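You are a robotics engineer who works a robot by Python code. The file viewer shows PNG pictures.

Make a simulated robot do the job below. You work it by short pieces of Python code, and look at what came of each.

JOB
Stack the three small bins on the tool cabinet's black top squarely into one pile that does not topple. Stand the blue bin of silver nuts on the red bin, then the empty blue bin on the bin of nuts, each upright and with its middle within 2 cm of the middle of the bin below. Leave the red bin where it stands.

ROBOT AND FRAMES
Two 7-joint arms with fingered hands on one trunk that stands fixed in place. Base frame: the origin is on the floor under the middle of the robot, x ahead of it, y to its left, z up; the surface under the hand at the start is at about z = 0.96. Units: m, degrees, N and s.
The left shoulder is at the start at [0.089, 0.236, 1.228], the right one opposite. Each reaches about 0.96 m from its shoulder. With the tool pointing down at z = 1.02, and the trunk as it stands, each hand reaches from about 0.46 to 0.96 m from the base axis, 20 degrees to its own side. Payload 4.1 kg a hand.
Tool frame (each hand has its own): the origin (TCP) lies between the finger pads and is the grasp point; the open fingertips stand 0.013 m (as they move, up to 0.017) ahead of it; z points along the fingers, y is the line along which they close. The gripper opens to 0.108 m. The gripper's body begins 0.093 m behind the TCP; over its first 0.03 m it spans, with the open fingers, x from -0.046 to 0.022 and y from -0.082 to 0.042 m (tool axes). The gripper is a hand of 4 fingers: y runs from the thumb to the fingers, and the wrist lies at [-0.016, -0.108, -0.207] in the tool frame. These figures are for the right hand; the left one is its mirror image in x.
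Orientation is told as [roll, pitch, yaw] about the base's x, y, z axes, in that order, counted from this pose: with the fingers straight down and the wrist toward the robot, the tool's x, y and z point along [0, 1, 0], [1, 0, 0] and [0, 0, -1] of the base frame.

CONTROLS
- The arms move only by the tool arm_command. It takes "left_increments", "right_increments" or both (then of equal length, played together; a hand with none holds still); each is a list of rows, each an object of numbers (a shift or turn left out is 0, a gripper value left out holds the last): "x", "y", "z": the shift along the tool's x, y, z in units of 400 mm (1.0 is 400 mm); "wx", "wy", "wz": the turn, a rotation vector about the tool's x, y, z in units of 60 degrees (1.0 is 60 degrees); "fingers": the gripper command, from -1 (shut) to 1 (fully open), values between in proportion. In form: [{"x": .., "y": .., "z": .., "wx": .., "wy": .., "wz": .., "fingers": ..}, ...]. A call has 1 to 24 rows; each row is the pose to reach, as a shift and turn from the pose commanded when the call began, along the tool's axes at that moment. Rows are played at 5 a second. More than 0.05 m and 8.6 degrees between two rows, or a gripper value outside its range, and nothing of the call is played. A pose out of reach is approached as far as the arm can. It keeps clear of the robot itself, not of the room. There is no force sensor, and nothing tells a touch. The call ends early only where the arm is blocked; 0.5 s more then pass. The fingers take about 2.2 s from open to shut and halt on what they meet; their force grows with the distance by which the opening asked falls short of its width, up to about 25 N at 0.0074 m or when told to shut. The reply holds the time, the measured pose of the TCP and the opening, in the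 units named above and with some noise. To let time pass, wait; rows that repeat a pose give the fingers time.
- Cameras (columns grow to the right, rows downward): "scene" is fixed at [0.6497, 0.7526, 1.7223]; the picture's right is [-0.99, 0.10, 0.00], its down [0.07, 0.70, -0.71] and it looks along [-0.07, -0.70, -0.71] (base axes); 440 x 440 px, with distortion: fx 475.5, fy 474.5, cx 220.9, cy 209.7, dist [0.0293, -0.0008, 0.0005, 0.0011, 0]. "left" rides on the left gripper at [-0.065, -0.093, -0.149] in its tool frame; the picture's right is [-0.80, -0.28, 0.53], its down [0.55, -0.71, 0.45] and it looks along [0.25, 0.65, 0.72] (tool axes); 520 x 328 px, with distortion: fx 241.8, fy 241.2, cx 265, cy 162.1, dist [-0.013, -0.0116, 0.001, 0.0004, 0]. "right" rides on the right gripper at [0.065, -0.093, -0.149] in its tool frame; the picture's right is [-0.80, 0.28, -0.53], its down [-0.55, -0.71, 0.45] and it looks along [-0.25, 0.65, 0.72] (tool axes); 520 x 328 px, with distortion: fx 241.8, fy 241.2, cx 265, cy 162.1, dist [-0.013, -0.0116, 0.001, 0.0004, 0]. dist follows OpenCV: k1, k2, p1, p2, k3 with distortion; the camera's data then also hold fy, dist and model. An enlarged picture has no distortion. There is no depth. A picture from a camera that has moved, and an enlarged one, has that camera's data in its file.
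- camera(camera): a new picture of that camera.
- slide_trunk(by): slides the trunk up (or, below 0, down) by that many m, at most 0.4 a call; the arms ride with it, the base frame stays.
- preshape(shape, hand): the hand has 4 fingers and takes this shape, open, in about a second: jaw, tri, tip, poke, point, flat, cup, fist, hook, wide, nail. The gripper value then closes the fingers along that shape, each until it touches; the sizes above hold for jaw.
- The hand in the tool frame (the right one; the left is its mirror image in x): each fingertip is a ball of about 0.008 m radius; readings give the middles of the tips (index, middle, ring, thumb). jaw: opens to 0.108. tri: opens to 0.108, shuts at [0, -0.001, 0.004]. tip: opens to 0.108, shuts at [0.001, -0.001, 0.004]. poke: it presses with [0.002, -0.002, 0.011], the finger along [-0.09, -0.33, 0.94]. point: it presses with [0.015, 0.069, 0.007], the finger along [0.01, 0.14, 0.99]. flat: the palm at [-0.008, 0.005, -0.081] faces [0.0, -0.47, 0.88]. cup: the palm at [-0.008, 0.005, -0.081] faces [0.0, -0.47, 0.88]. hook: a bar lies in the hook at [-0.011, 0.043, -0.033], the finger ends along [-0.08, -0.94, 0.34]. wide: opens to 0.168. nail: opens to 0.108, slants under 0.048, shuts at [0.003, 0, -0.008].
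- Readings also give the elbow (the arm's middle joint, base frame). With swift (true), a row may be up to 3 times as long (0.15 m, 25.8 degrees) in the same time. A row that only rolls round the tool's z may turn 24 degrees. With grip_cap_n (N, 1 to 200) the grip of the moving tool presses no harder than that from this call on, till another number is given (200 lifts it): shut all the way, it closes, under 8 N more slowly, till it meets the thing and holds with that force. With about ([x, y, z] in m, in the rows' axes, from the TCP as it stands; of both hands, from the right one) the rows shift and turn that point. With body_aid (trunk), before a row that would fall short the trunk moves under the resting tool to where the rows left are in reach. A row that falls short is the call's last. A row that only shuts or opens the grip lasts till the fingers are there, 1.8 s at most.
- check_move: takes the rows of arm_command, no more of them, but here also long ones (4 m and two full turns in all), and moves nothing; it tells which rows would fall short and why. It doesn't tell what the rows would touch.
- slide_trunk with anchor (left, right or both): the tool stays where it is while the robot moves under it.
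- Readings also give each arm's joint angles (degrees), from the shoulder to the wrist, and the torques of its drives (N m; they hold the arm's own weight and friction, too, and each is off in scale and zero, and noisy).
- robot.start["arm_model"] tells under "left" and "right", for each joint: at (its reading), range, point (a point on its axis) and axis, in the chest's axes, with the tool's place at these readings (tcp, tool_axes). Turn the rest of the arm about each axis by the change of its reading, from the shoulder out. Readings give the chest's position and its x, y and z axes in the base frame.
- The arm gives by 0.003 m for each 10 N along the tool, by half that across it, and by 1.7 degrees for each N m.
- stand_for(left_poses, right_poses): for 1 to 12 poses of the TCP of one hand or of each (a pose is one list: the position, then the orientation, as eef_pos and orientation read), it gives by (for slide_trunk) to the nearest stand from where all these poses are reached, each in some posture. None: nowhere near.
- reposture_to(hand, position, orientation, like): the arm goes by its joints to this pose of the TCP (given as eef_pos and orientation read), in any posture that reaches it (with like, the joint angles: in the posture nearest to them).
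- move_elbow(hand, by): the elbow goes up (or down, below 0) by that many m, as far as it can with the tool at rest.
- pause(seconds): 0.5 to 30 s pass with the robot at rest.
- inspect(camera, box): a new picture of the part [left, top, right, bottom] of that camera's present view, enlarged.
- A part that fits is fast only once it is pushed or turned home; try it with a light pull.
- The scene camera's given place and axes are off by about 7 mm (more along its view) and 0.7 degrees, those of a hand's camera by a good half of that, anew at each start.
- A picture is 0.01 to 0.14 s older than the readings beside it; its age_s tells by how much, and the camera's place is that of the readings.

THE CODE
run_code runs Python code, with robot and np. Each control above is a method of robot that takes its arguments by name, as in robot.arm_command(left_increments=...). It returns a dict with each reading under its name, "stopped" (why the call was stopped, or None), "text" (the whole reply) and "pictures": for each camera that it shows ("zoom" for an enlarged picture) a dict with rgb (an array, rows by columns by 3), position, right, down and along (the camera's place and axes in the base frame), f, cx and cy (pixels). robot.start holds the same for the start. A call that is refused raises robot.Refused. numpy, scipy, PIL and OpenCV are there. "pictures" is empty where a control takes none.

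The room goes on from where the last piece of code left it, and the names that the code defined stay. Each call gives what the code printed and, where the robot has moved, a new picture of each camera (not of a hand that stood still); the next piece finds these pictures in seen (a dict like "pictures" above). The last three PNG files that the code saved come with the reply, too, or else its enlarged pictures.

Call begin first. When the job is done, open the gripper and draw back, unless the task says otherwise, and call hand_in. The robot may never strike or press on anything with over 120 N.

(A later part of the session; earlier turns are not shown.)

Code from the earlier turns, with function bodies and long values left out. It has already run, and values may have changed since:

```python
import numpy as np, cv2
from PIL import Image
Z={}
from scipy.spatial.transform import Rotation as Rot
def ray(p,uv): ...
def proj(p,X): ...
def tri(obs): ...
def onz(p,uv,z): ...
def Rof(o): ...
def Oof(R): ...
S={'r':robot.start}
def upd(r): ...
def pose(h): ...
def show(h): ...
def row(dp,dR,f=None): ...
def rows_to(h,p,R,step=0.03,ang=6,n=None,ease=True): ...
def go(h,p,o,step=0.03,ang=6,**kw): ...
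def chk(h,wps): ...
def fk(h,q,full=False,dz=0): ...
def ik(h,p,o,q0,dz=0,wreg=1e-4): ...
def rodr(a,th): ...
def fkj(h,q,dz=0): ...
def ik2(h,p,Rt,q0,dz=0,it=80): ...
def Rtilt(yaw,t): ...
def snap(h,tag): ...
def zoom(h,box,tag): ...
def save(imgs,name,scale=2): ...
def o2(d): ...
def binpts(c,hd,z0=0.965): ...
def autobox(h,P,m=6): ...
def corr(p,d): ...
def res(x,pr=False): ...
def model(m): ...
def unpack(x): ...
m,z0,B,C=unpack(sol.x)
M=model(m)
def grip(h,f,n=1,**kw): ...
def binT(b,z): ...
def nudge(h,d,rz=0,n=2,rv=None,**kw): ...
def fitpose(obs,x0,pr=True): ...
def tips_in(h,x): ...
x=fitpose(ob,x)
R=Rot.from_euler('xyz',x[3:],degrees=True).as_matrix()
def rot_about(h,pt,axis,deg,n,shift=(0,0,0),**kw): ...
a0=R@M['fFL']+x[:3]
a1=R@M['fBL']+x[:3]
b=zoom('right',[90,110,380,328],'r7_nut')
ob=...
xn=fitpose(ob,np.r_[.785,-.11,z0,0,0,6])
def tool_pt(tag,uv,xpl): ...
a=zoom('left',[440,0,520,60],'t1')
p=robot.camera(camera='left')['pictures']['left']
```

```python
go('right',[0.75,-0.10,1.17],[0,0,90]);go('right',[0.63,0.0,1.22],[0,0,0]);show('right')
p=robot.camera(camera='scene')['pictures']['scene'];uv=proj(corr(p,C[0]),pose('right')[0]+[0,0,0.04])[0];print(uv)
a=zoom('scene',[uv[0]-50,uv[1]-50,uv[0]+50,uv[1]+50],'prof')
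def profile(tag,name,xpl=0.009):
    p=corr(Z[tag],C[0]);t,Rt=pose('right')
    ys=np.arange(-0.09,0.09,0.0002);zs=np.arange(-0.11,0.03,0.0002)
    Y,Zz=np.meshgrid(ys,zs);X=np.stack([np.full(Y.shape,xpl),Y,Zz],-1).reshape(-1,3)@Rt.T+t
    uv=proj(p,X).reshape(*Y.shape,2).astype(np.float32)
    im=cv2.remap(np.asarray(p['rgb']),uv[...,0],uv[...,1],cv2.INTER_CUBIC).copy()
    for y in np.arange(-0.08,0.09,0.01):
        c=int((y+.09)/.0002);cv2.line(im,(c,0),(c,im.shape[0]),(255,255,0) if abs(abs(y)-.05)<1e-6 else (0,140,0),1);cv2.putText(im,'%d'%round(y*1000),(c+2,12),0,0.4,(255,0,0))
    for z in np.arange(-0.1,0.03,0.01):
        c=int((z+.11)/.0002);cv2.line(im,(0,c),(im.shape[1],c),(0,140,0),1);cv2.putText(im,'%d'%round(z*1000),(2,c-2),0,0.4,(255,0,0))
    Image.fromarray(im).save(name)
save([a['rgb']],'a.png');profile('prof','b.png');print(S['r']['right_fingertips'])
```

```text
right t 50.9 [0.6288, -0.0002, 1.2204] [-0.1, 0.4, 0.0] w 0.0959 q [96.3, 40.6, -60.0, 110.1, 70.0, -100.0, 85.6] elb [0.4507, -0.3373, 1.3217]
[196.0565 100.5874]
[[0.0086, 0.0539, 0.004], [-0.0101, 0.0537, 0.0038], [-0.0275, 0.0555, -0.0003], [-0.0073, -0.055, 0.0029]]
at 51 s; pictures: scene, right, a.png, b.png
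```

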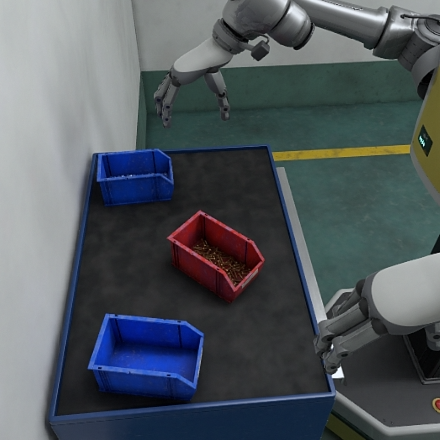

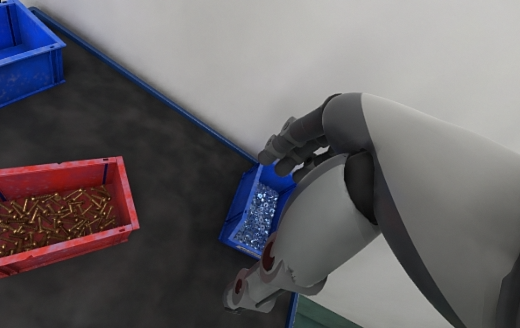

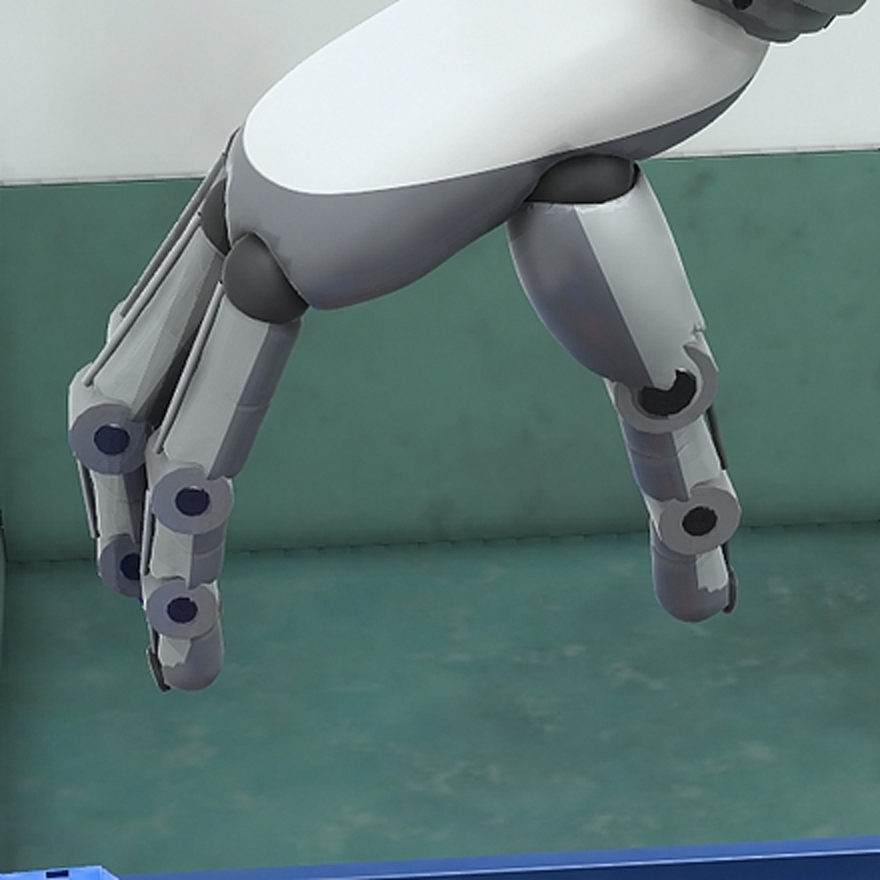

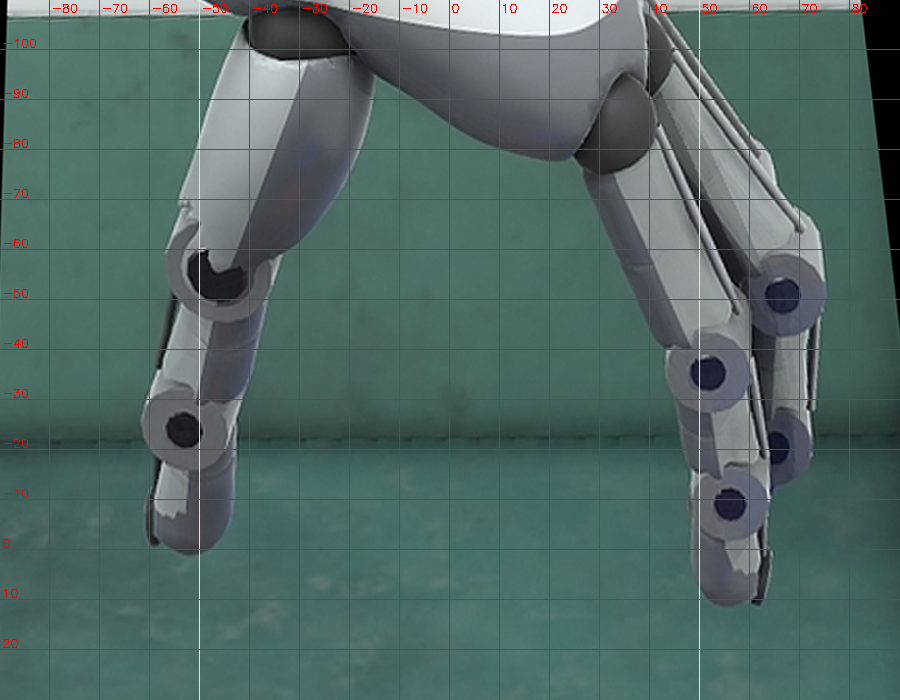

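```python
def settle(h,p,o,tol=0.0009,it=4,gain=0.7):
    R=Rof(o) if np.ndim(o)==1 else o
    for i in range(it):
        p0,Rc=pose(h);d=np.array(p)-p0;rv=np.degrees(Rot.from_matrix(R@Rc.T).as_rotvec())
        if np.linalg.norm(d)<tol and np.linalg.norm(rv)<0.4:break
        nudge(h,d*gain,rv=rv*gain,n=2)
    show(h)
grip('right',0.6)
go('right',[0.75,-0.10,1.15],[0,0,93.4])
pn,Rn=binT([xn[0],xn[1],xn[5]],z0)
g=pn+Rn@[-0.018,0,0.0781-0.011];print(g)
go('right',g+[0,0,0.03],[0,0,xn[5]+90],step=0.02)
go('right',g,[0,0,xn[5]+90],step=0.01);settle('right',g,[0,0,xn[5]+90])
grip('right',0.3);show('right')
a=zoom('scene',[80,115,190,225],'t1');b=zoom('right',[90,100,380,328],'t2')
```

```text
0.6 0.1342 [[0.0086, 0.0744, -0.0043], [-0.0096, 0.0752, -0.0041], [-0.0274, 0.0758, -0.0087], [-0.009, -0.074, -0.0048]]
[ 0.7652 -0.0983  1.0315]
right t 63.2 [0.7669, -0.0987, 1.0316] [-0.3, 0.1, 93.4] w 0.1351 q [78.2, 32.6, -47.2, 57.2, 102.4, -84.4, -55.6] elb [0.4645, -0.3239, 1.196]
0.3 0.1089 [[0.0085, 0.0623, 0.0034], [-0.0096, 0.0621, 0.0037], [-0.0269, 0.0625, -0.0002], [-0.0083, -0.0625, 0.0024]]
right t 64.7 [0.7669, -0.0989, 1.0316] [-0.2, 0.1, 93.4] w 0.1089 q [78.2, 32.6, -47.2, 57.2, 102.5, -84.4, -55.7] elb [0.4645, -0.3239, 1.196]
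at 65 s; pictures: scene, right, 091_zoom.png, 092_zoom.png
```

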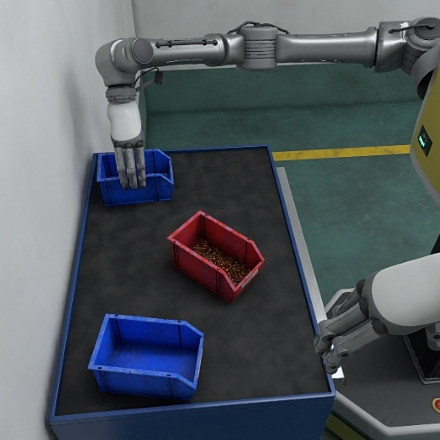

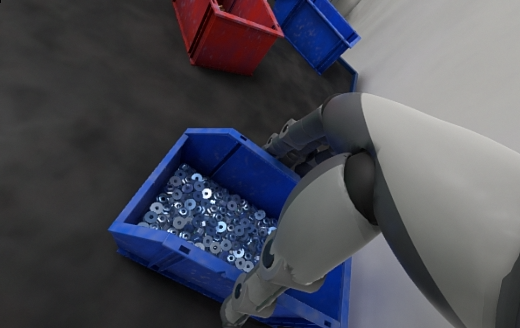

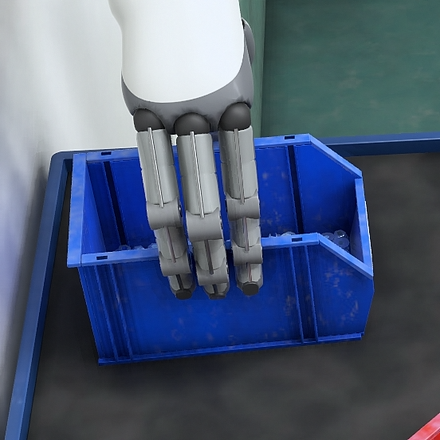

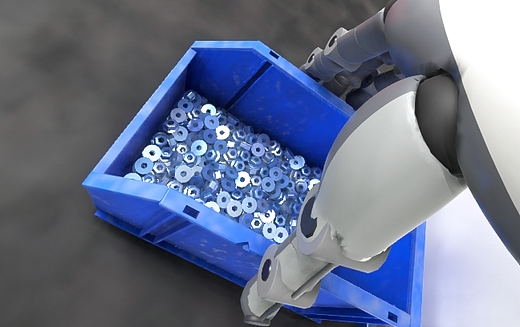

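```python
grip('right',-1);upd(robot.pause(seconds=1.0));show('right');print(S['r']['right_fingertips'],S['r']['right_joint torques']);print(tips_in('right',xn))
a=zoom('scene',[80,115,190,225],'t1');b=zoom('right',[90,100,380,328],'t2');c=zoom('scene',[108,160,152,204],'t3')
```

```text
-1 0.0986 [[0.0097, 0.0549, 0.004], [-0.0107, 0.0491, 0.0042], [-0.0269, 0.0525, 0.0004], [-0.0081, -0.0627, 0.0009]]
right t 66.8 [0.767, -0.0987, 1.0317] [-0.3, 0.4, 93.3] w 0.0974 q [78.3, 32.6, -47.4, 57.3, 102.3, -84.4, -55.5] elb [0.463, -0.3256, 1.1944]
[[0.0089, 0.0509, 0.0044], [-0.01, 0.0478, 0.0037], [-0.0266, 0.0506, -0.0001], [-0.0069, -0.0586, 0.0033]] [26.61, 8.66, 5.21, 3.45, 0.12, 0.34, -0.04]
[[-0.0251  0.0506  0.0613]
 [-0.0063  0.0475  0.0622]
 [ 0.0103  0.0504  0.0661]
 [-0.0095 -0.0588  0.0639]]
at 67 s; pictures: scene, right, 096_zoom.png, 097_zoom.png, 098_zoom.png
```

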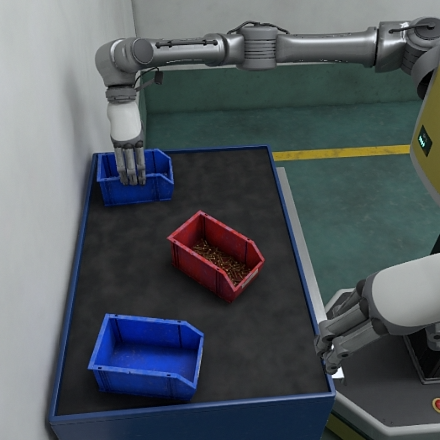

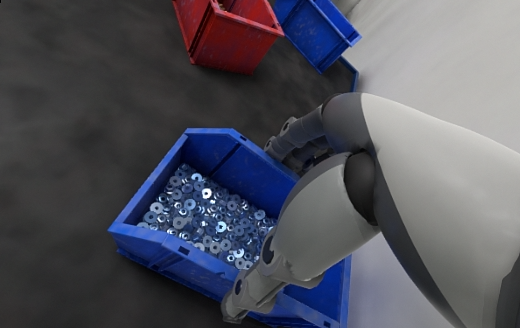

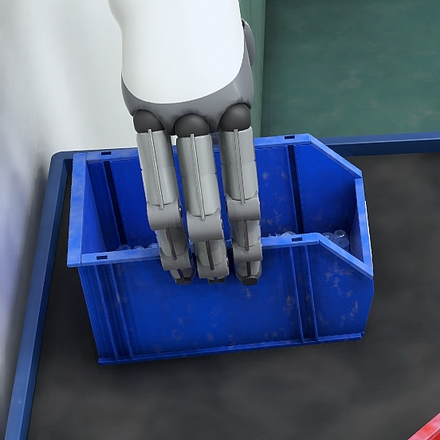

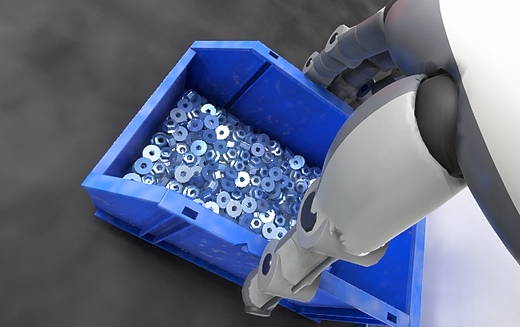

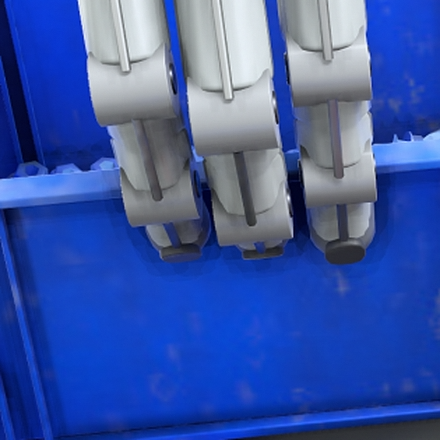

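```python
nudge('right',[0,0,0.010],n=5);upd(robot.pause(seconds=1.0));show('right');r=S['r'];print(r['right_fingertips'],r['right_joint torques'])
a=zoom('scene',[80,115,190,225],'s8_nut');b=zoom('right',[90,100,380,328],'r8_nut')
save([a['rgb']],'a.png');save([b['rgb']],'b.png')
```

```text
right t 70.1 [0.7657, -0.0975, 1.0412] [0.0, 0.2, 93.4] w 0.0966 q [79.0, 32.7, -46.9, 57.2, 102.6, -85.2, -55.1] elb [0.4638, -0.3245, 1.202]
[[0.0086, 0.0498, 0.0048], [-0.01, 0.0478, 0.0037], [-0.0275, 0.0505, 0.0004], [-0.0065, -0.0589, 0.0021]] [30.94, 10.13, 7.64, 4.41, 0.3, 0.8, 0.02]
at 70 s; pictures: scene, right, a.png, b.png
```

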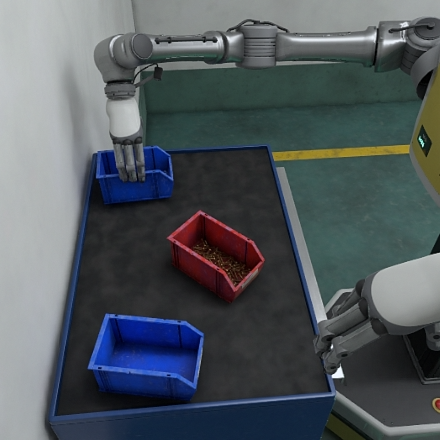

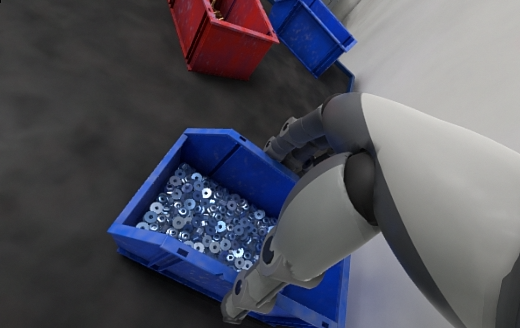

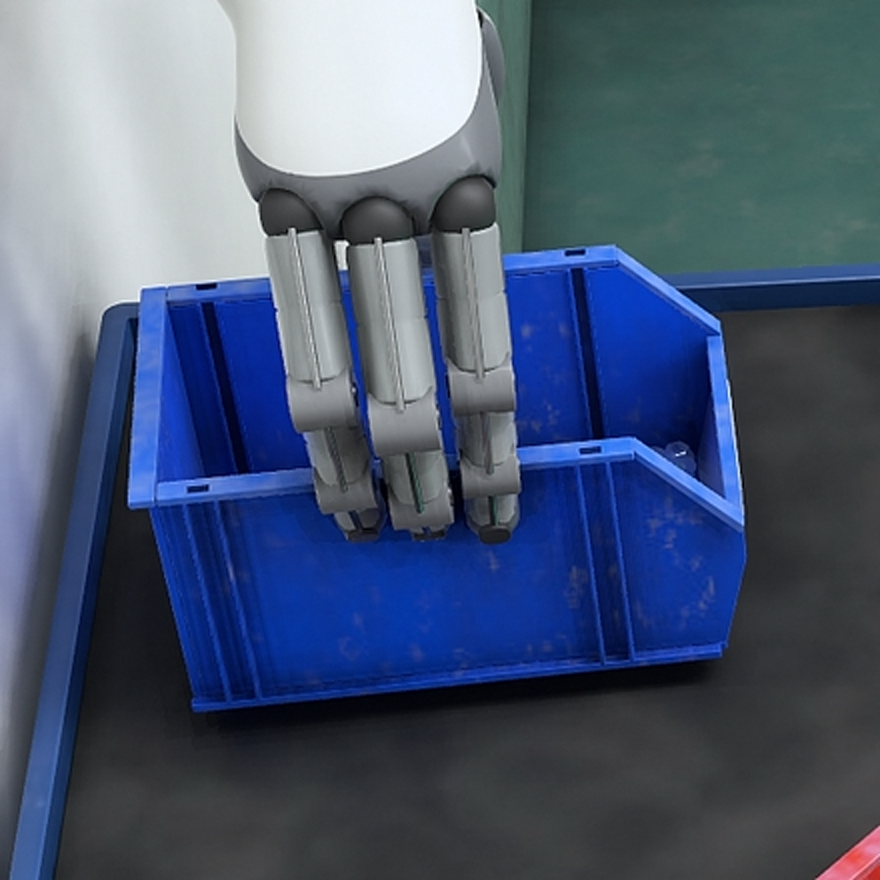

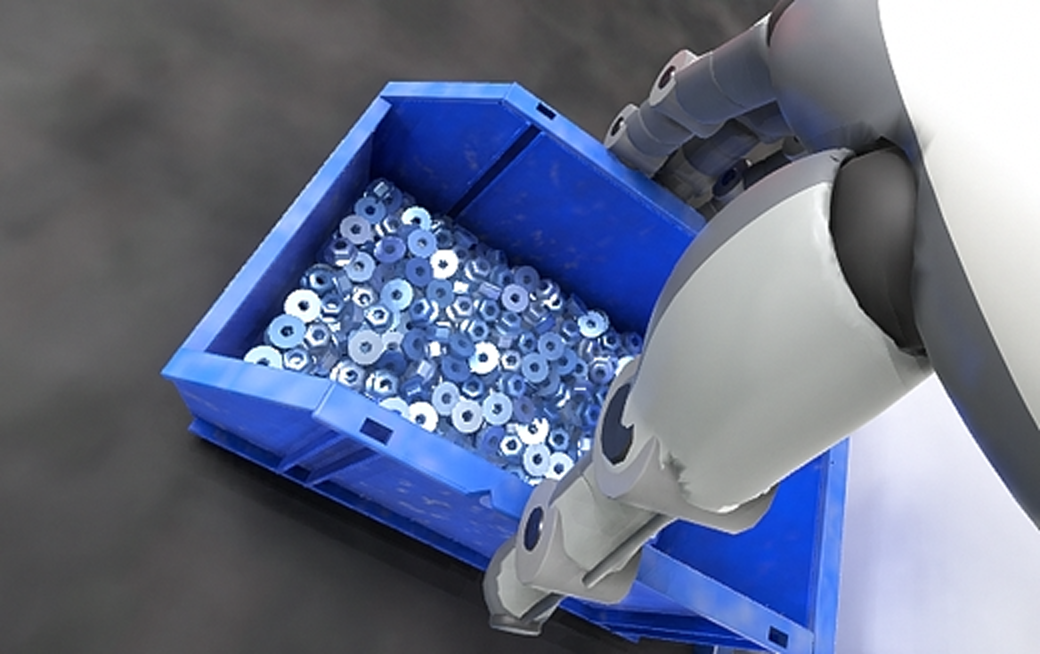

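```python
ob={'s8_nut':o2(dict(sBL=(198,488),sFL=(590,450),sBR=(206,286),sFR=(574,252),BL=(128,504),BR=(141,288),KL=(634,453),KR=(613,246),EL=(743,526),fBL=(192,712),fFL=(721,657))),
'r8_nut':o2(dict(sFL=(547,110),sFR=(376,432),sBR=(778,637),KL=(515,83),KR=(313,417),EL=(387,82),ER=(162,374),fFR=(188,430)))}
for k in ob: fitpose({k:ob[k]},xn)
x8=fitpose(ob,xn);print(tips_in('right',x8))
def track(t0,t1,ob,w=14):
    g0=cv2.cvtColor(np.asarray(Z[t0]['rgb']),cv2.COLOR_RGB2GRAY);g1=cv2.cvtColor(np.asarray(Z[t1]['rgb']),cv2.COLOR_RGB2GRAY)
    P=np.array(list(ob.values()),np.float32).reshape(-1,1,2)
    Q,st,er=cv2.calcOpticalFlowPyrLK(g0,g1,P,None,winSize=(w+7,w+7),maxLevel=2)
    return {k:tuple(q[0]) for k,q in zip(ob,Q)},(Q-P).reshape(-1,2)
upd(robot.pause(seconds=4));show('right')
b=zoom('right',[90,100,380,328],'r9_nut');o9,d=track('r8_nut','r9_nut',ob['r8_nut']);print(d.T)
OB8=ob
```

```text
['s8_nut'] pose [ 0.7831 -0.096   0.9739  1.3838 -0.0012  3.8689] rms 0.46 max 1.37
['r8_nut'] pose [ 0.7815 -0.0961  0.9733  1.5448  0.4536  3.9543] rms 0.45 max 1.04
['s8_nut', 'r8_nut'] pose [ 0.7824 -0.0964  0.9735  1.4288  0.208   3.7178] rms 0.65 max 1.47
[[-0.0253  0.0514  0.0613]
 [-0.0067  0.0493  0.0626]
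 [ 0.0108  0.052   0.0658]
 [-0.0108 -0.0573  0.0672]]
right t 74.1 [0.7657, -0.0975, 1.0412] [0.0, 0.2, 93.4] w 0.0971 q [78.9, 32.7, -46.9, 57.2, 102.6, -85.2, -55.1] elb [0.4638, -0.3245, 1.202]
[[ 0.0425  0.6949  0.6948 -0.151   0.4841 -0.5642 -0.9983 -1.8927]
 [-0.1588  0.1715  0.2319 -0.4368  0.0351 -0.3346  0.1512  0.8609]]
at 74 s; pictures: scene, 106_zoom.png
```

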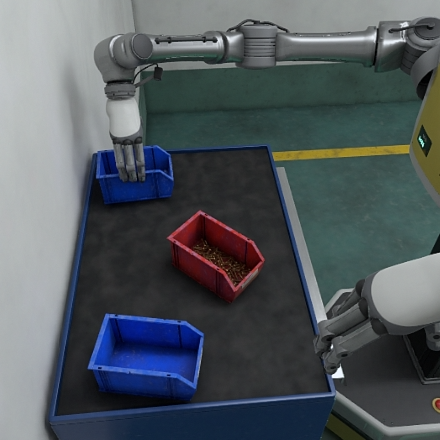

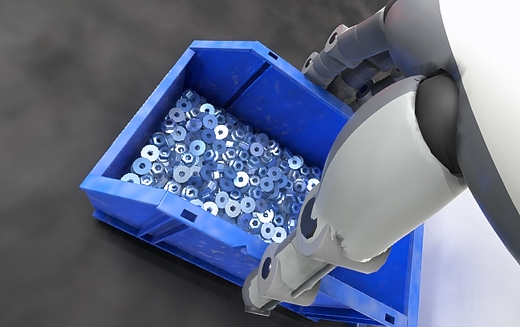

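```python
x9=fitpose({'r9_nut':o9},xn)
for i in range(2):
    upd(robot.pause(seconds=4))
    b=zoom('right',[90,100,380,328],'r10_nut');o10,d=track('r8_nut','r10_nut',ob['r8_nut']);print(d.T);x10=fitpose({'r10_nut':o10},xn);print(S['r']['right_fingertips'],S['r']['right_grip_width'])
```

```text
['r9_nut'] pose [ 0.781  -0.0969  0.9737  1.0763  0.8353  4.0483] rms 0.45 max 1.08
[[-0.2607  0.5456  0.5894 -0.2902  0.0162 -1.3637 -2.5846 -1.7693]
 [ 0.2113  1.2792  0.8967 -0.0464  1.4554 -0.0603  1.4136  2.6334]]
['r10_nut'] pose [ 0.7811 -0.0973  0.9739  1.1566  0.7938  4.1984] rms 0.54 max 1.17
[[0.0089, 0.048, 0.005], [-0.0093, 0.0476, 0.0039], [-0.0271, 0.0498, 0.0018], [-0.0065, -0.0589, 0.0021]] 0.097
[[-0.8611  0.4965  0.7975 -0.931  -0.0564 -2.0336 -2.8782 -3.2896]
 [ 0.3898  1.7184  0.86    0.1919  1.7275  0.1679  1.9017  3.1279]]
['r10_nut'] pose [ 0.7808 -0.0978  0.9737  0.8196  0.9756  4.2921] rms 0.5 max 1.18
[[0.0089, 0.048, 0.005], [-0.0093, 0.0476, 0.0039], [-0.0271, 0.0498, 0.0018], [-0.0065, -0.0589, 0.0021]] 0.0972
at 82 s; pictures: scene, 109_zoom.png, 111_zoom.png
```

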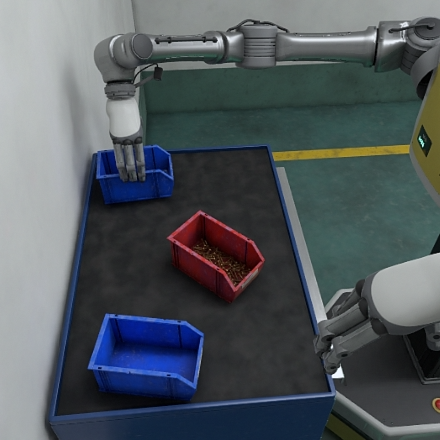

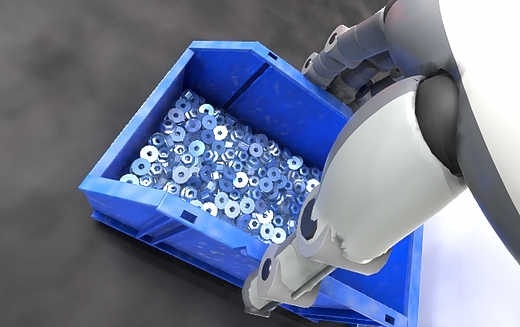

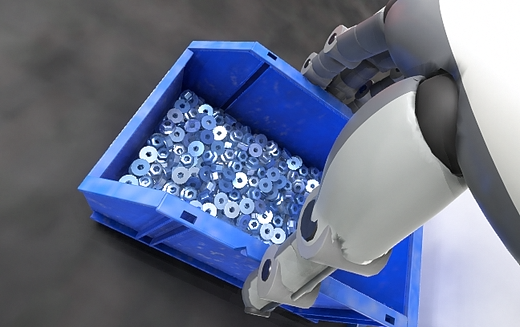

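```python
def Rx_(x): return Rot.from_euler('xyz',x[3:],degrees=True).as_matrix()
def inhand(h,x):
    p,Rt=pose(h);return Rt.T@(x[:3]-p),Rt.T@Rx_(x)
def tcp_for(ih,xt):
    Rt=Rx_(xt)@ih[1].T;return xt[:3]-Rt@ih[0],Rt
ih=inhand('right',x10)
xr=np.r_[B[0][:2],z0,0,0,B[0][2]];H=m[10]
up=np.r_[x10[:2],z0+H+0.03,0,0,x10[5]]
p,Rt=tcp_for(ih,up);print(p,Oof(Rt));go('right',p,Rt,step=0.015)
xt=xr+[0,0,H+0.025,0,0,0]
p,Rt=tcp_for(ih,xt);print(p,Oof(Rt))
rows=rows_to('right',p,Rt,n=24);upd(robot.arm_command(right_increments=rows));show('right')
a=zoom('scene',[155,155,285,305],'s11');b=zoom('right',[90,100,380,328],'r11')
save([a['rgb']],'a.png');save([b['rgb']],'b.png')
```

```text
[ 0.7645 -0.0966  1.1398] [-0.9882  1.0043 93.3966]
[0.6043 0.1622 1.1348] [-0.9882  1.0043 45.3042]
right t 90.0 [0.6051, 0.1597, 1.1339] [-0.9, 1.3, 45.7] w 0.0959 q [93.6, 26.1, -62.5, 100.8, 70.3, -76.3, 49.5] elb [0.4753, -0.2534, 1.2574]
at 90 s; pictures: scene, right, a.png, b.png
```

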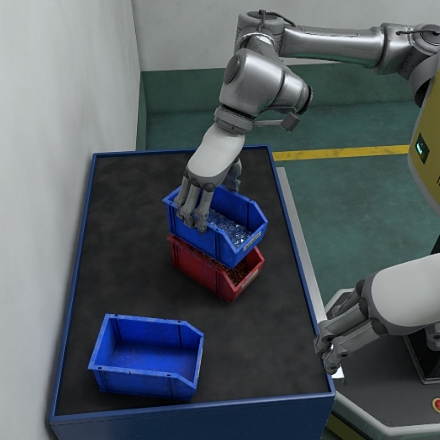

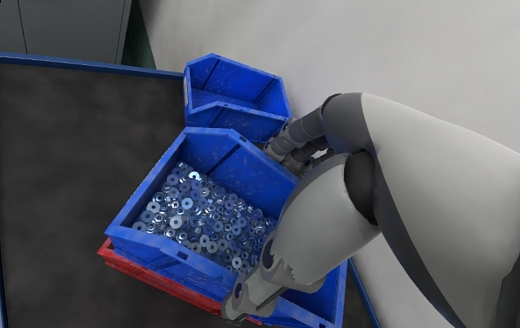

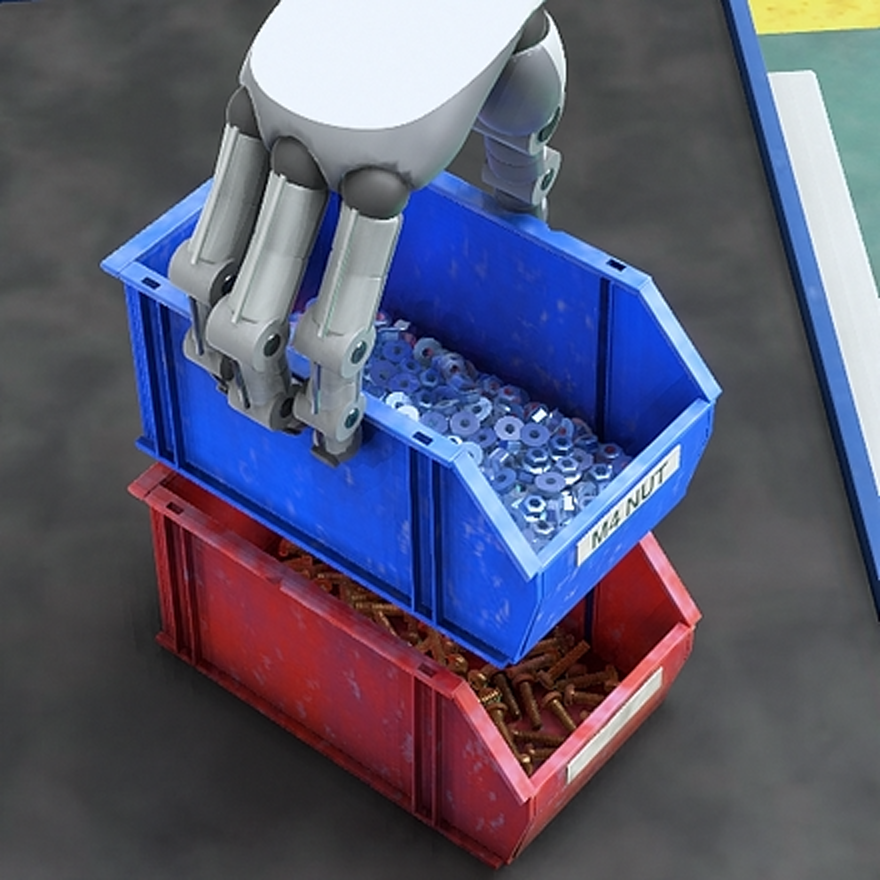

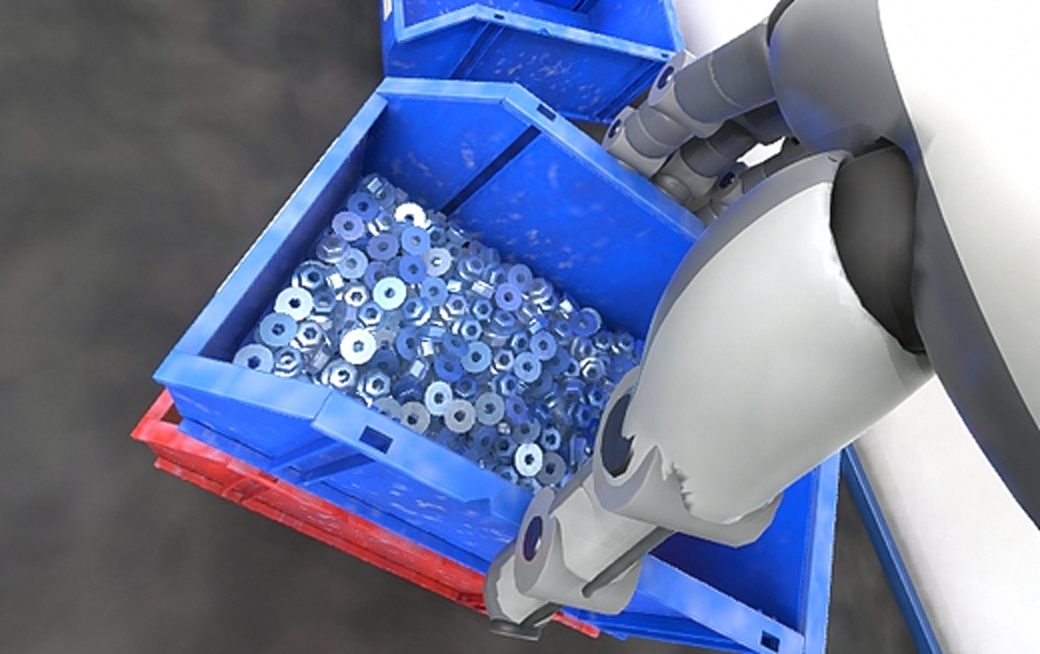

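```python
obn={'s11':o2(dict(sBL=(150,284),sFL=(423,438),sFR=(616,265),BL=(101,265),KL=(454,461),KR=(651,277),EL=(527,577),ER=(721,391),fBL=(135,446),fFL=(502,667))),
'r11':o2(dict(sFL=(547,112),sFR=(376,439),sBR=(770,641),KL=(516,83),KR=(311,425),EL=(386,78),ER=(152,377),fFR=(178,430)))}
obr={'s11':o2(dict(sBL=(175,509),sFL=(427,668),BL=(127,490),KL=(455,691),EL=(522,801),ER=(701,617),fBL=(155,641),fFL=(497,869))),
'r11':o2(dict(ER=(131,435),fFR=(153,464),fBR=(597,636)))}
for k in obn: fitpose({k:obn[k]},xt)
x11=fitpose(obn,xt);fitpose({'s11':obr['s11']},xr);xr11=fitpose(obr,xr);print(xr)
def rel(xa,xb):
    Rb=Rx_(xb);print('rel pos mm',(Rb.T@(xa[:3]-xb[:3])*1000).round(1),'rot',Rot.from_matrix(Rb.T@Rx_(xa)).as_euler('xyz',degrees=True).round(2))
rel(x11,xr);print(tips_in('right',x11))
go('left',[0.45,0.50,1.22],[0,0,-14]);show('left')
c=zoom('left',autobox('left',np.vstack([binpts((0.605,0.158),-44),binpts((0.605,0.158),-44,1.07)]),4),'l11');save([c['rgb']],'c.png')
```

```text
['s11'] pose [  0.614    0.1468   1.0635   0.8401   1.7057 -43.3943] rms 0.39 max 0.96
['r11'] pose [  0.6163   0.1492   1.066    0.7833   1.4796 -43.5404] rms 0.46 max 0.93
['s11', 'r11'] pose [  0.6148   0.1493   1.0666   0.5432   1.8279 -43.4967] rms 0.88 max 2.4
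['s11'] pose [  0.6151   0.1495   0.9629   0.9736   0.2691 -43.5558] rms 0.38 max 0.77
['s11', 'r11'] pose [  0.6157   0.1512   0.9679   0.0316  -0.5194 -43.3458] rms 11.09 max 50.89
[  0.6143   0.1492   0.9644   0.       0.     -43.8004]
rel pos mm [  0.3   0.4 102.2] rot [0.54 1.83 0.3 ]
[[-0.0246  0.0496  0.0599]
 [-0.0061  0.0488  0.0618]
 [ 0.012   0.0502  0.0652]
 [-0.0104 -0.0585  0.0665]]
ERR 0.02138550911248091 time: 91.1
left_eef_pos: [0.4487, 0.5014, 1.2413]
left_orientation: [-0.3, 0.0, -5.0]
left_grip_width: 0.1076
left_shape: jaw
left_fingertips: [[-0.0094, 0.0603, 0.0038], [0.0094, 0.0617, 0.0045], [0.0285, 0.0625, 0.0006], [0.007, -0.0619, 0.0022]]
left_joint angles: [13.6, 89.1, 33.9, 98.6, -88.4, 99.6, -172.1]
left_joint torques: [9.6, 18.33, 6.84, -1.24, 0.65, -0.79, 0.06]
left_elbow: [0.1251, 
left t 91.1 [0.4487, 0.5014, 1.2413] [-0.3, 0.0, -5.0] w 0.1076 q [13.6, 89.1, 33.9, 98.6, -88.4, 99.6, -172.1] elb [0.1251, 0.6191, 1.2165]
at 91 s; pictures: scene, left, c.png
```

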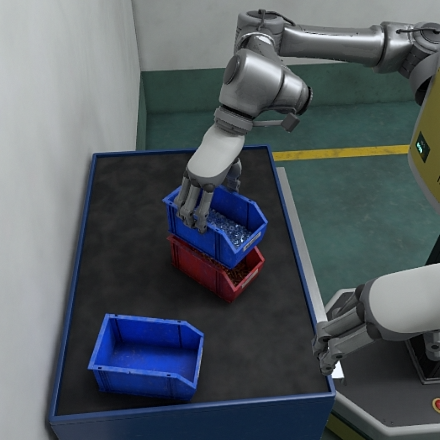

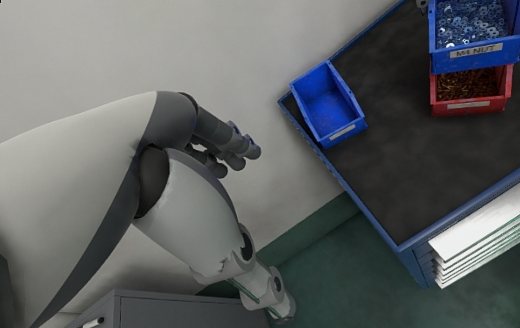

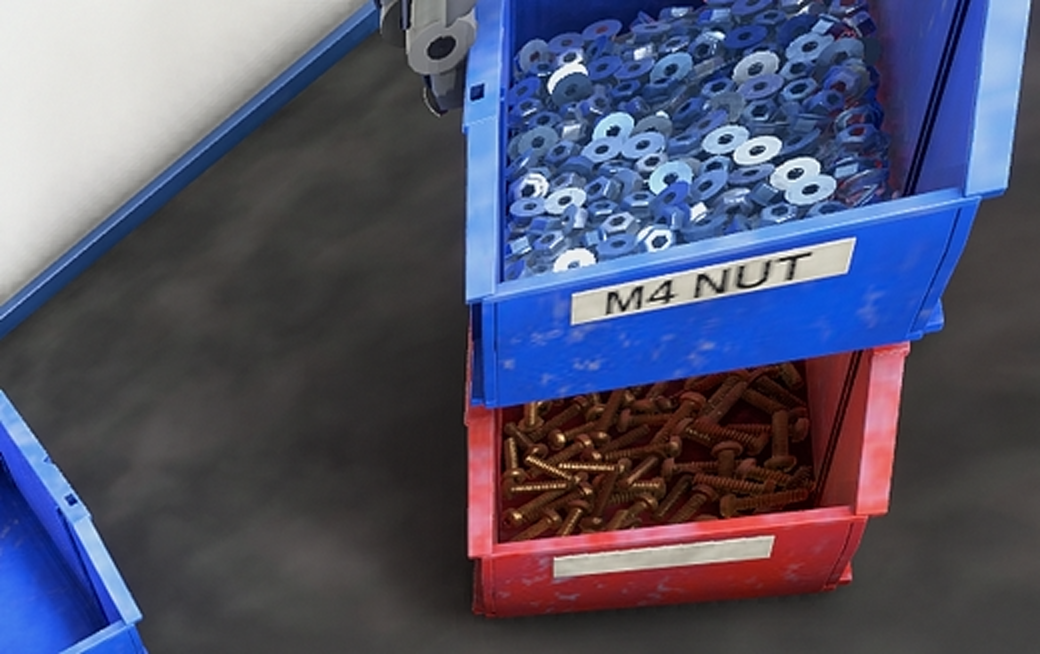

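```python
ih=inhand('right',x11)
xt=xr+[0,0,H+0.006,0,0,0]
p,Rt=tcp_for(ih,xt);print(p,Oof(Rt))
go('right',p,Rt,step=0.006);show('right')
a=zoom('scene',[155,165,285,305],'s12');b=zoom('right',[90,100,380,328],'r12');c=zoom('left',[400,0,520,122],'l12')
save([a['rgb']],'a.png');save([b['rgb']],'b.png');save([c['rgb']],'c.png')
```

```text
[0.6037 0.1612 1.1151] [-2.7362  1.8169 45.3551]
right t 92.6 [0.6014, 0.1601, 1.1162] [-2.7, 1.7, 45.4] w 0.0959 q [92.5, 25.5, -64.5, 102.1, 67.5, -76.5, 51.0] elb [0.4748, -0.2492, 1.2511]
at 93 s; pictures: scene, right, a.png, b.png, c.png
```

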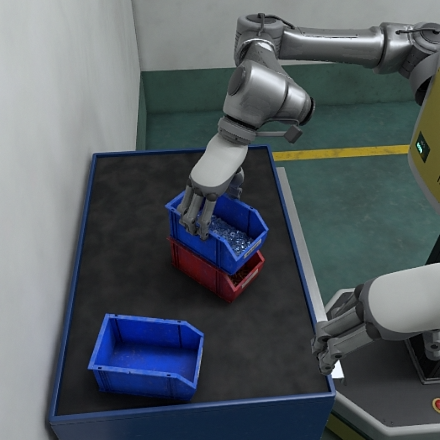

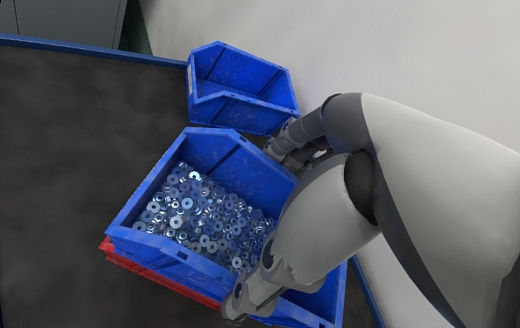

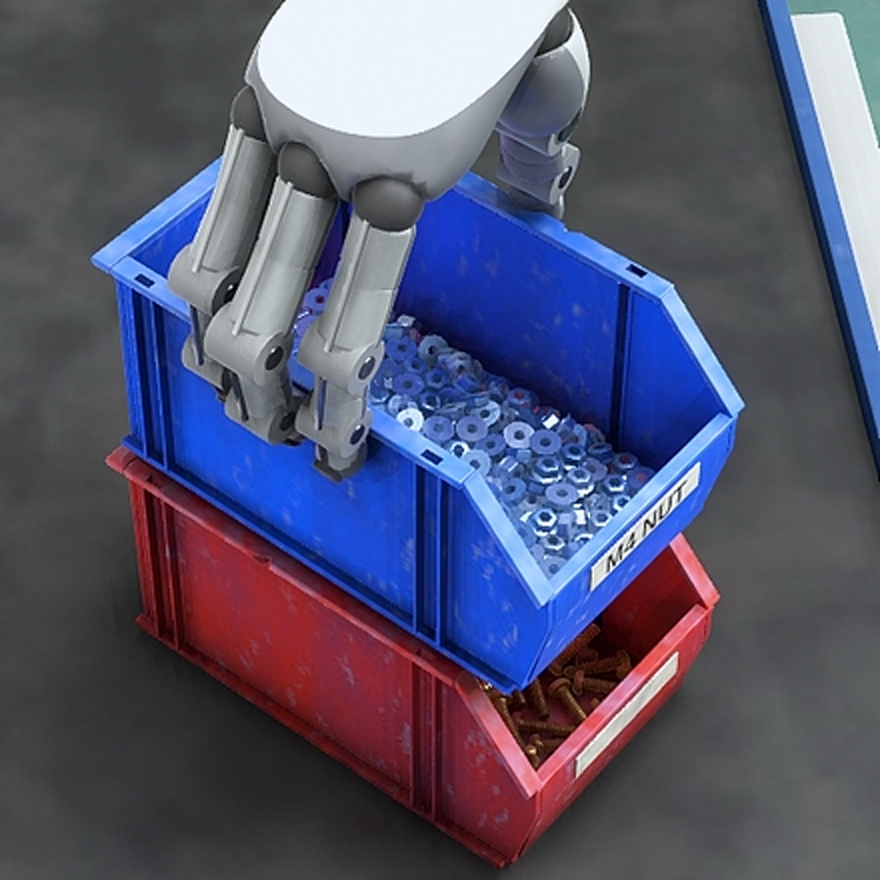

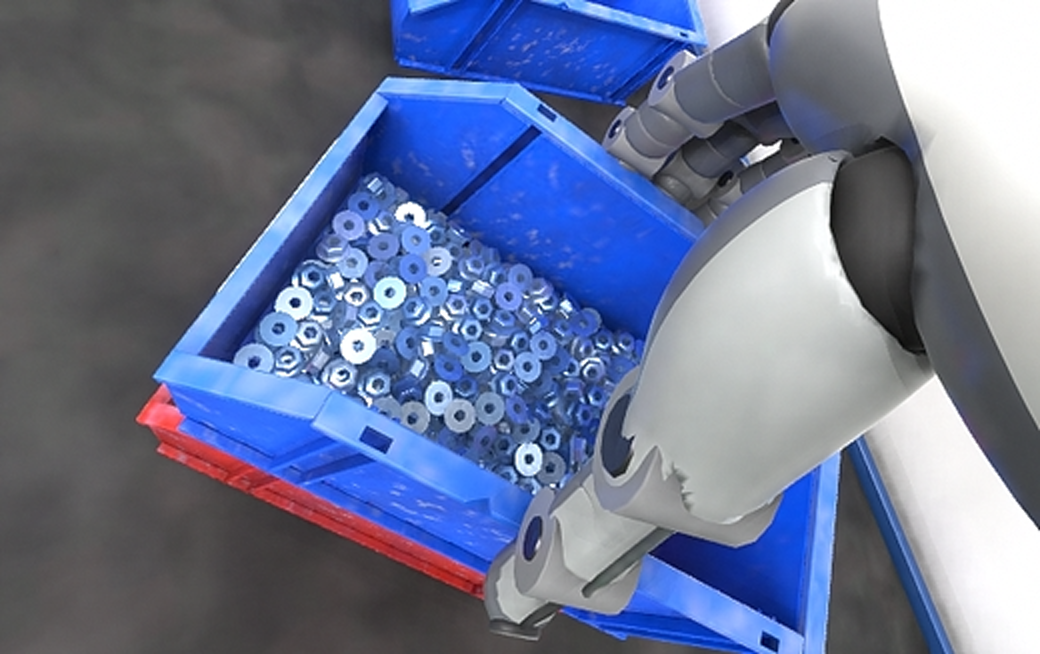

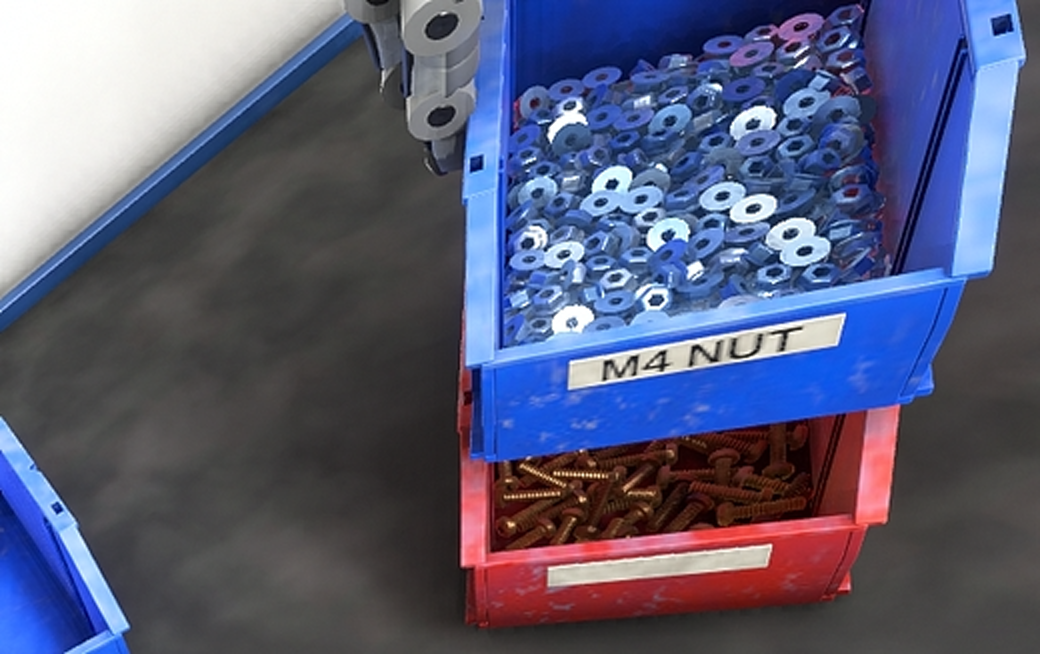

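```python
obn={'s12':o2(dict(sBL=(145,281),sFL=(432,457),sFR=(637,269),BL=(91,259),KL=(463,482),KR=(674,284),EL=(540,605),ER=(745,407),fBL=(121,441),fFL=(508,696))),
'l12':o2(dict(sFL=(476,162),sFR=(1002,24),KL=(463,197),KR=(1024,57),EL=(467,364),ER=(993,270),fFL=(472,459),fFR=(933,392)))}
obr={'s12':o2(dict(BL=(105,461),KL=(453,683),EL=(522,798),ER=(720,599),fBL=(136,622),fFL=(499,870))),
'l12':o2(dict(sFL=(467,398),EL=(461,565),ER=(887,521),fFL=(466,624),fFR=(851,591)))}
x12=fitpose(obn,xt);xr12=fitpose(obr,xr);rel(x12,xr12);rel(x12,xr)
p,Rt=pose('right');xh=np.r_[p+Rt@ih[0],Rot.from_matrix(Rt@ih[1]).as_euler('xyz',degrees=True)];rel(xh,xr)
```

```text
['s12', 'l12'] pose [  0.6124   0.1459   1.0469   0.3635  -0.2575 -43.8354] rms 0.62 max 1.69
['s12', 'l12'] pose [  0.6145   0.1479   0.9624  -0.2946  -0.2416 -43.9492] rms 0.54 max 1.26
rel pos mm [ 0.1 -3.4 84.5] rot [ 0.66 -0.02  0.11]
rel pos mm [ 0.8 -3.7 82.5] rot [ 0.36 -0.26 -0.04]
rel pos mm [-1.  -2.2 85.2] rot [0.12 0.03 0.04]
at 93 s; pictures: none, as the robot has not moved
```

```python
Rr=Rx_(xr)
nudge('right',Rr@[0.001,0.0026,-0.003],n=3);show('right')
p,Rt=pose('right');xh=np.r_[p+Rt@ih[0],Rot.from_matrix(Rt@ih[1]).as_euler('xyz',degrees=True)];rel(xh,xr)
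a=zoom('scene',[155,165,285,305],'s13');c=zoom('left',[400,0,520,122],'l13')
save([a['rgb']],'a.png');save([c['rgb']],'c.png')
o1,d=track('s12','s13',obn['s12']);o3,d3=track('l12','l13',obn['l12']);print(d.T,d3.T)
x13=fitpose({'s13':o1,'l13':o3},xt);rel(x13,xr12)
```

```text
right t 93.7 [0.6046, 0.1629, 1.1135] [-2.7, 1.7, 45.3] w 0.097 q [92.3, 25.1, -64.7, 101.5, 67.2, -76.2, 50.7] elb [0.4751, -0.2476, 1.2469]
rel pos mm [-0.6  2.  82.5] rot [ 0.12  0.03 -0.06]
[[-4.1731 -4.4429 -4.3272 -4.049  -4.5039 -4.3622 -4.4083 -4.4068 -3.8201  0.6818]
 [ 6.0495  6.5647  6.0499  5.9748  6.5894  6.0901  6.4299  5.9498 -2.3912  1.071 ]] [[ -6.5591 -12.4215  -6.4899 -12.7163  -4.8677 -11.6603   0.1649  -8.8691]
 [  6.7195   8.1562   6.3345   8.1923   4.7621   5.7557   4.3121   3.9784]]
['s13', 'l13'] pose [  0.6148   0.1467   1.0439  -0.1064  -0.6767 -43.8589] rms 1.26 max 4.73
rel pos mm [ 1.4 -1.1 81.6] rot [ 0.19 -0.44  0.09]
at 94 s; pictures: scene, right, a.png, c.png
```

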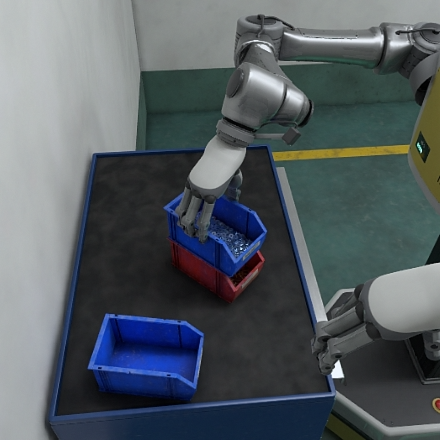

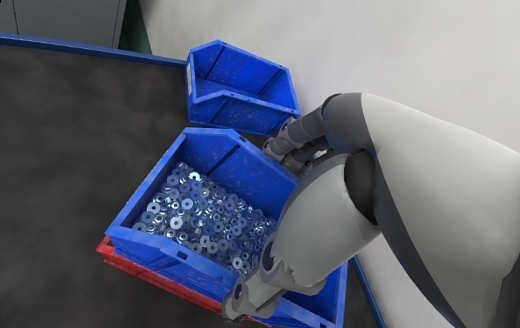

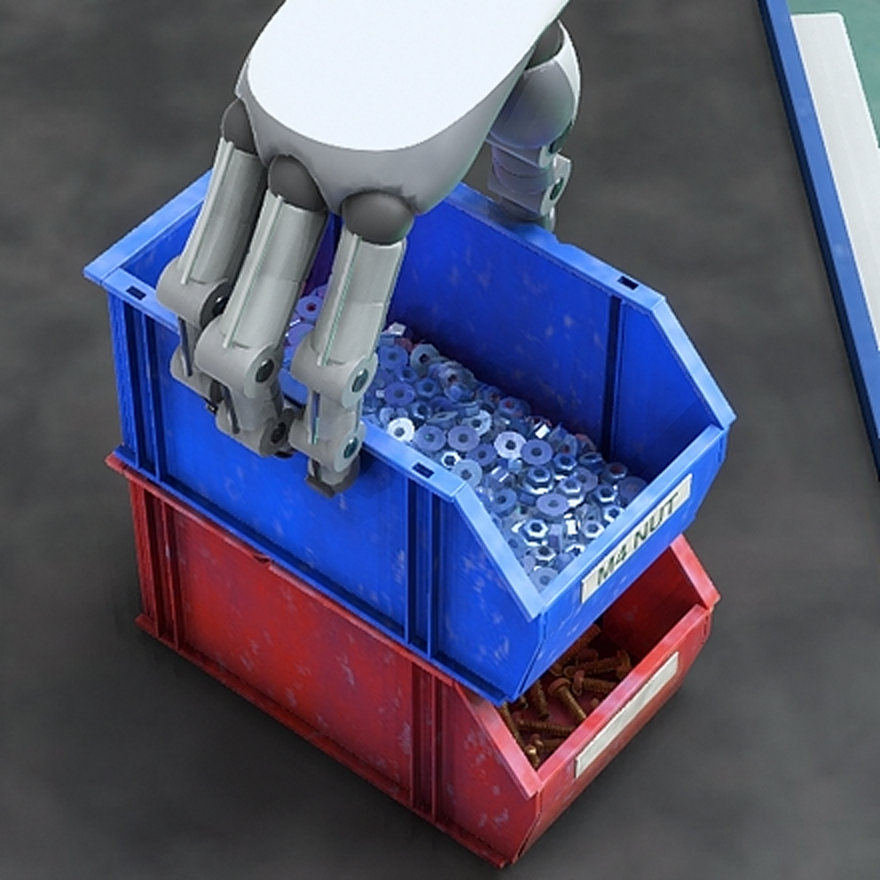

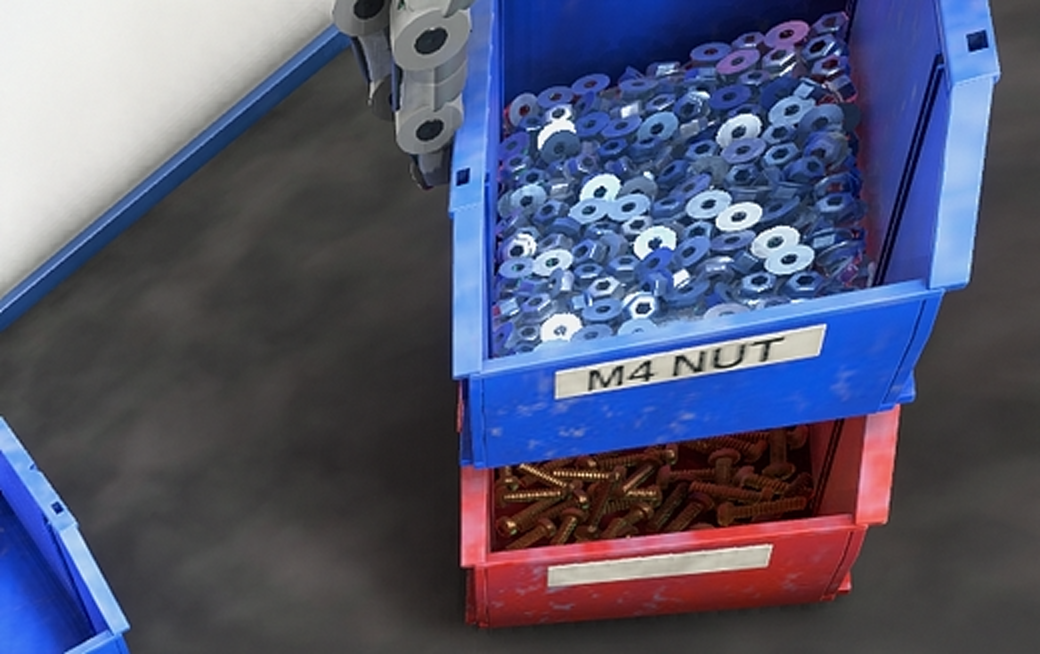

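```python
print(S['r']['right_joint torques'])
nudge('right',[0,0,-0.0055],n=5);show('right');print(S['r']['right_joint torques'])
p,Rt=pose('right');xh=np.r_[p+Rt@ih[0],Rot.from_matrix(Rt@ih[1]).as_euler('xyz',degrees=True)];rel(xh,xr)
a=zoom('scene',[155,165,285,305],'s14');c=zoom('left',[400,0,520,122],'l14')
save([a['rgb']],'a.png');save([c['rgb']],'c.png')
k1={k:v for k,v in o1.items() if k[0]!='f'};k3={k:v for k,v in o3.items() if k in('sFL','sFR','KL','KR','ER')}
o1,d=track('s13','s14',k1);o3,d3=track('l13','l14',k3);print(d.T,d3.T)
x14=fitpose({'s14':o1,'l14':o3},xt);rel(x14,xr12)
```

```text
[24.17, 8.61, 10.9, 0.74, -2.05, 0.9, 0.0]
right t 95.2 [0.605, 0.1629, 1.1117] [-2.8, 1.4, 45.3] w 0.0965 q [92.1, 24.9, -64.9, 101.3, 66.8, -76.0, 50.6] elb [0.4754, -0.2471, 1.2474]
[19.78, 6.06, 6.28, 0.26, -0.67, 0.42, -0.06]
rel pos mm [-0.2  2.6 80.7] rot [ 0.42 -0.07 -0.05]
[[ 0.3318  0.0935  0.0672  0.3876  0.1816  0.0536  0.0608  0.4066]
 [ 1.0182  0.3104  0.1674  1.0873  0.2811  0.1099 -0.1051  0.06  ]] [[-1.2494 -2.4905 -1.2683 -2.5331 -2.4426]
 [ 0.3703  1.2861  0.2935  0.9483  0.736 ]]
['s14', 'l14'] pose [  0.6139   0.1467   1.0429   0.0685   0.4044 -43.7848] rms 0.67 max 1.33
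rel pos mm [ 0.7 -1.7 80.5] rot [0.36 0.65 0.17]
at 95 s; pictures: scene, a.png, c.png
```

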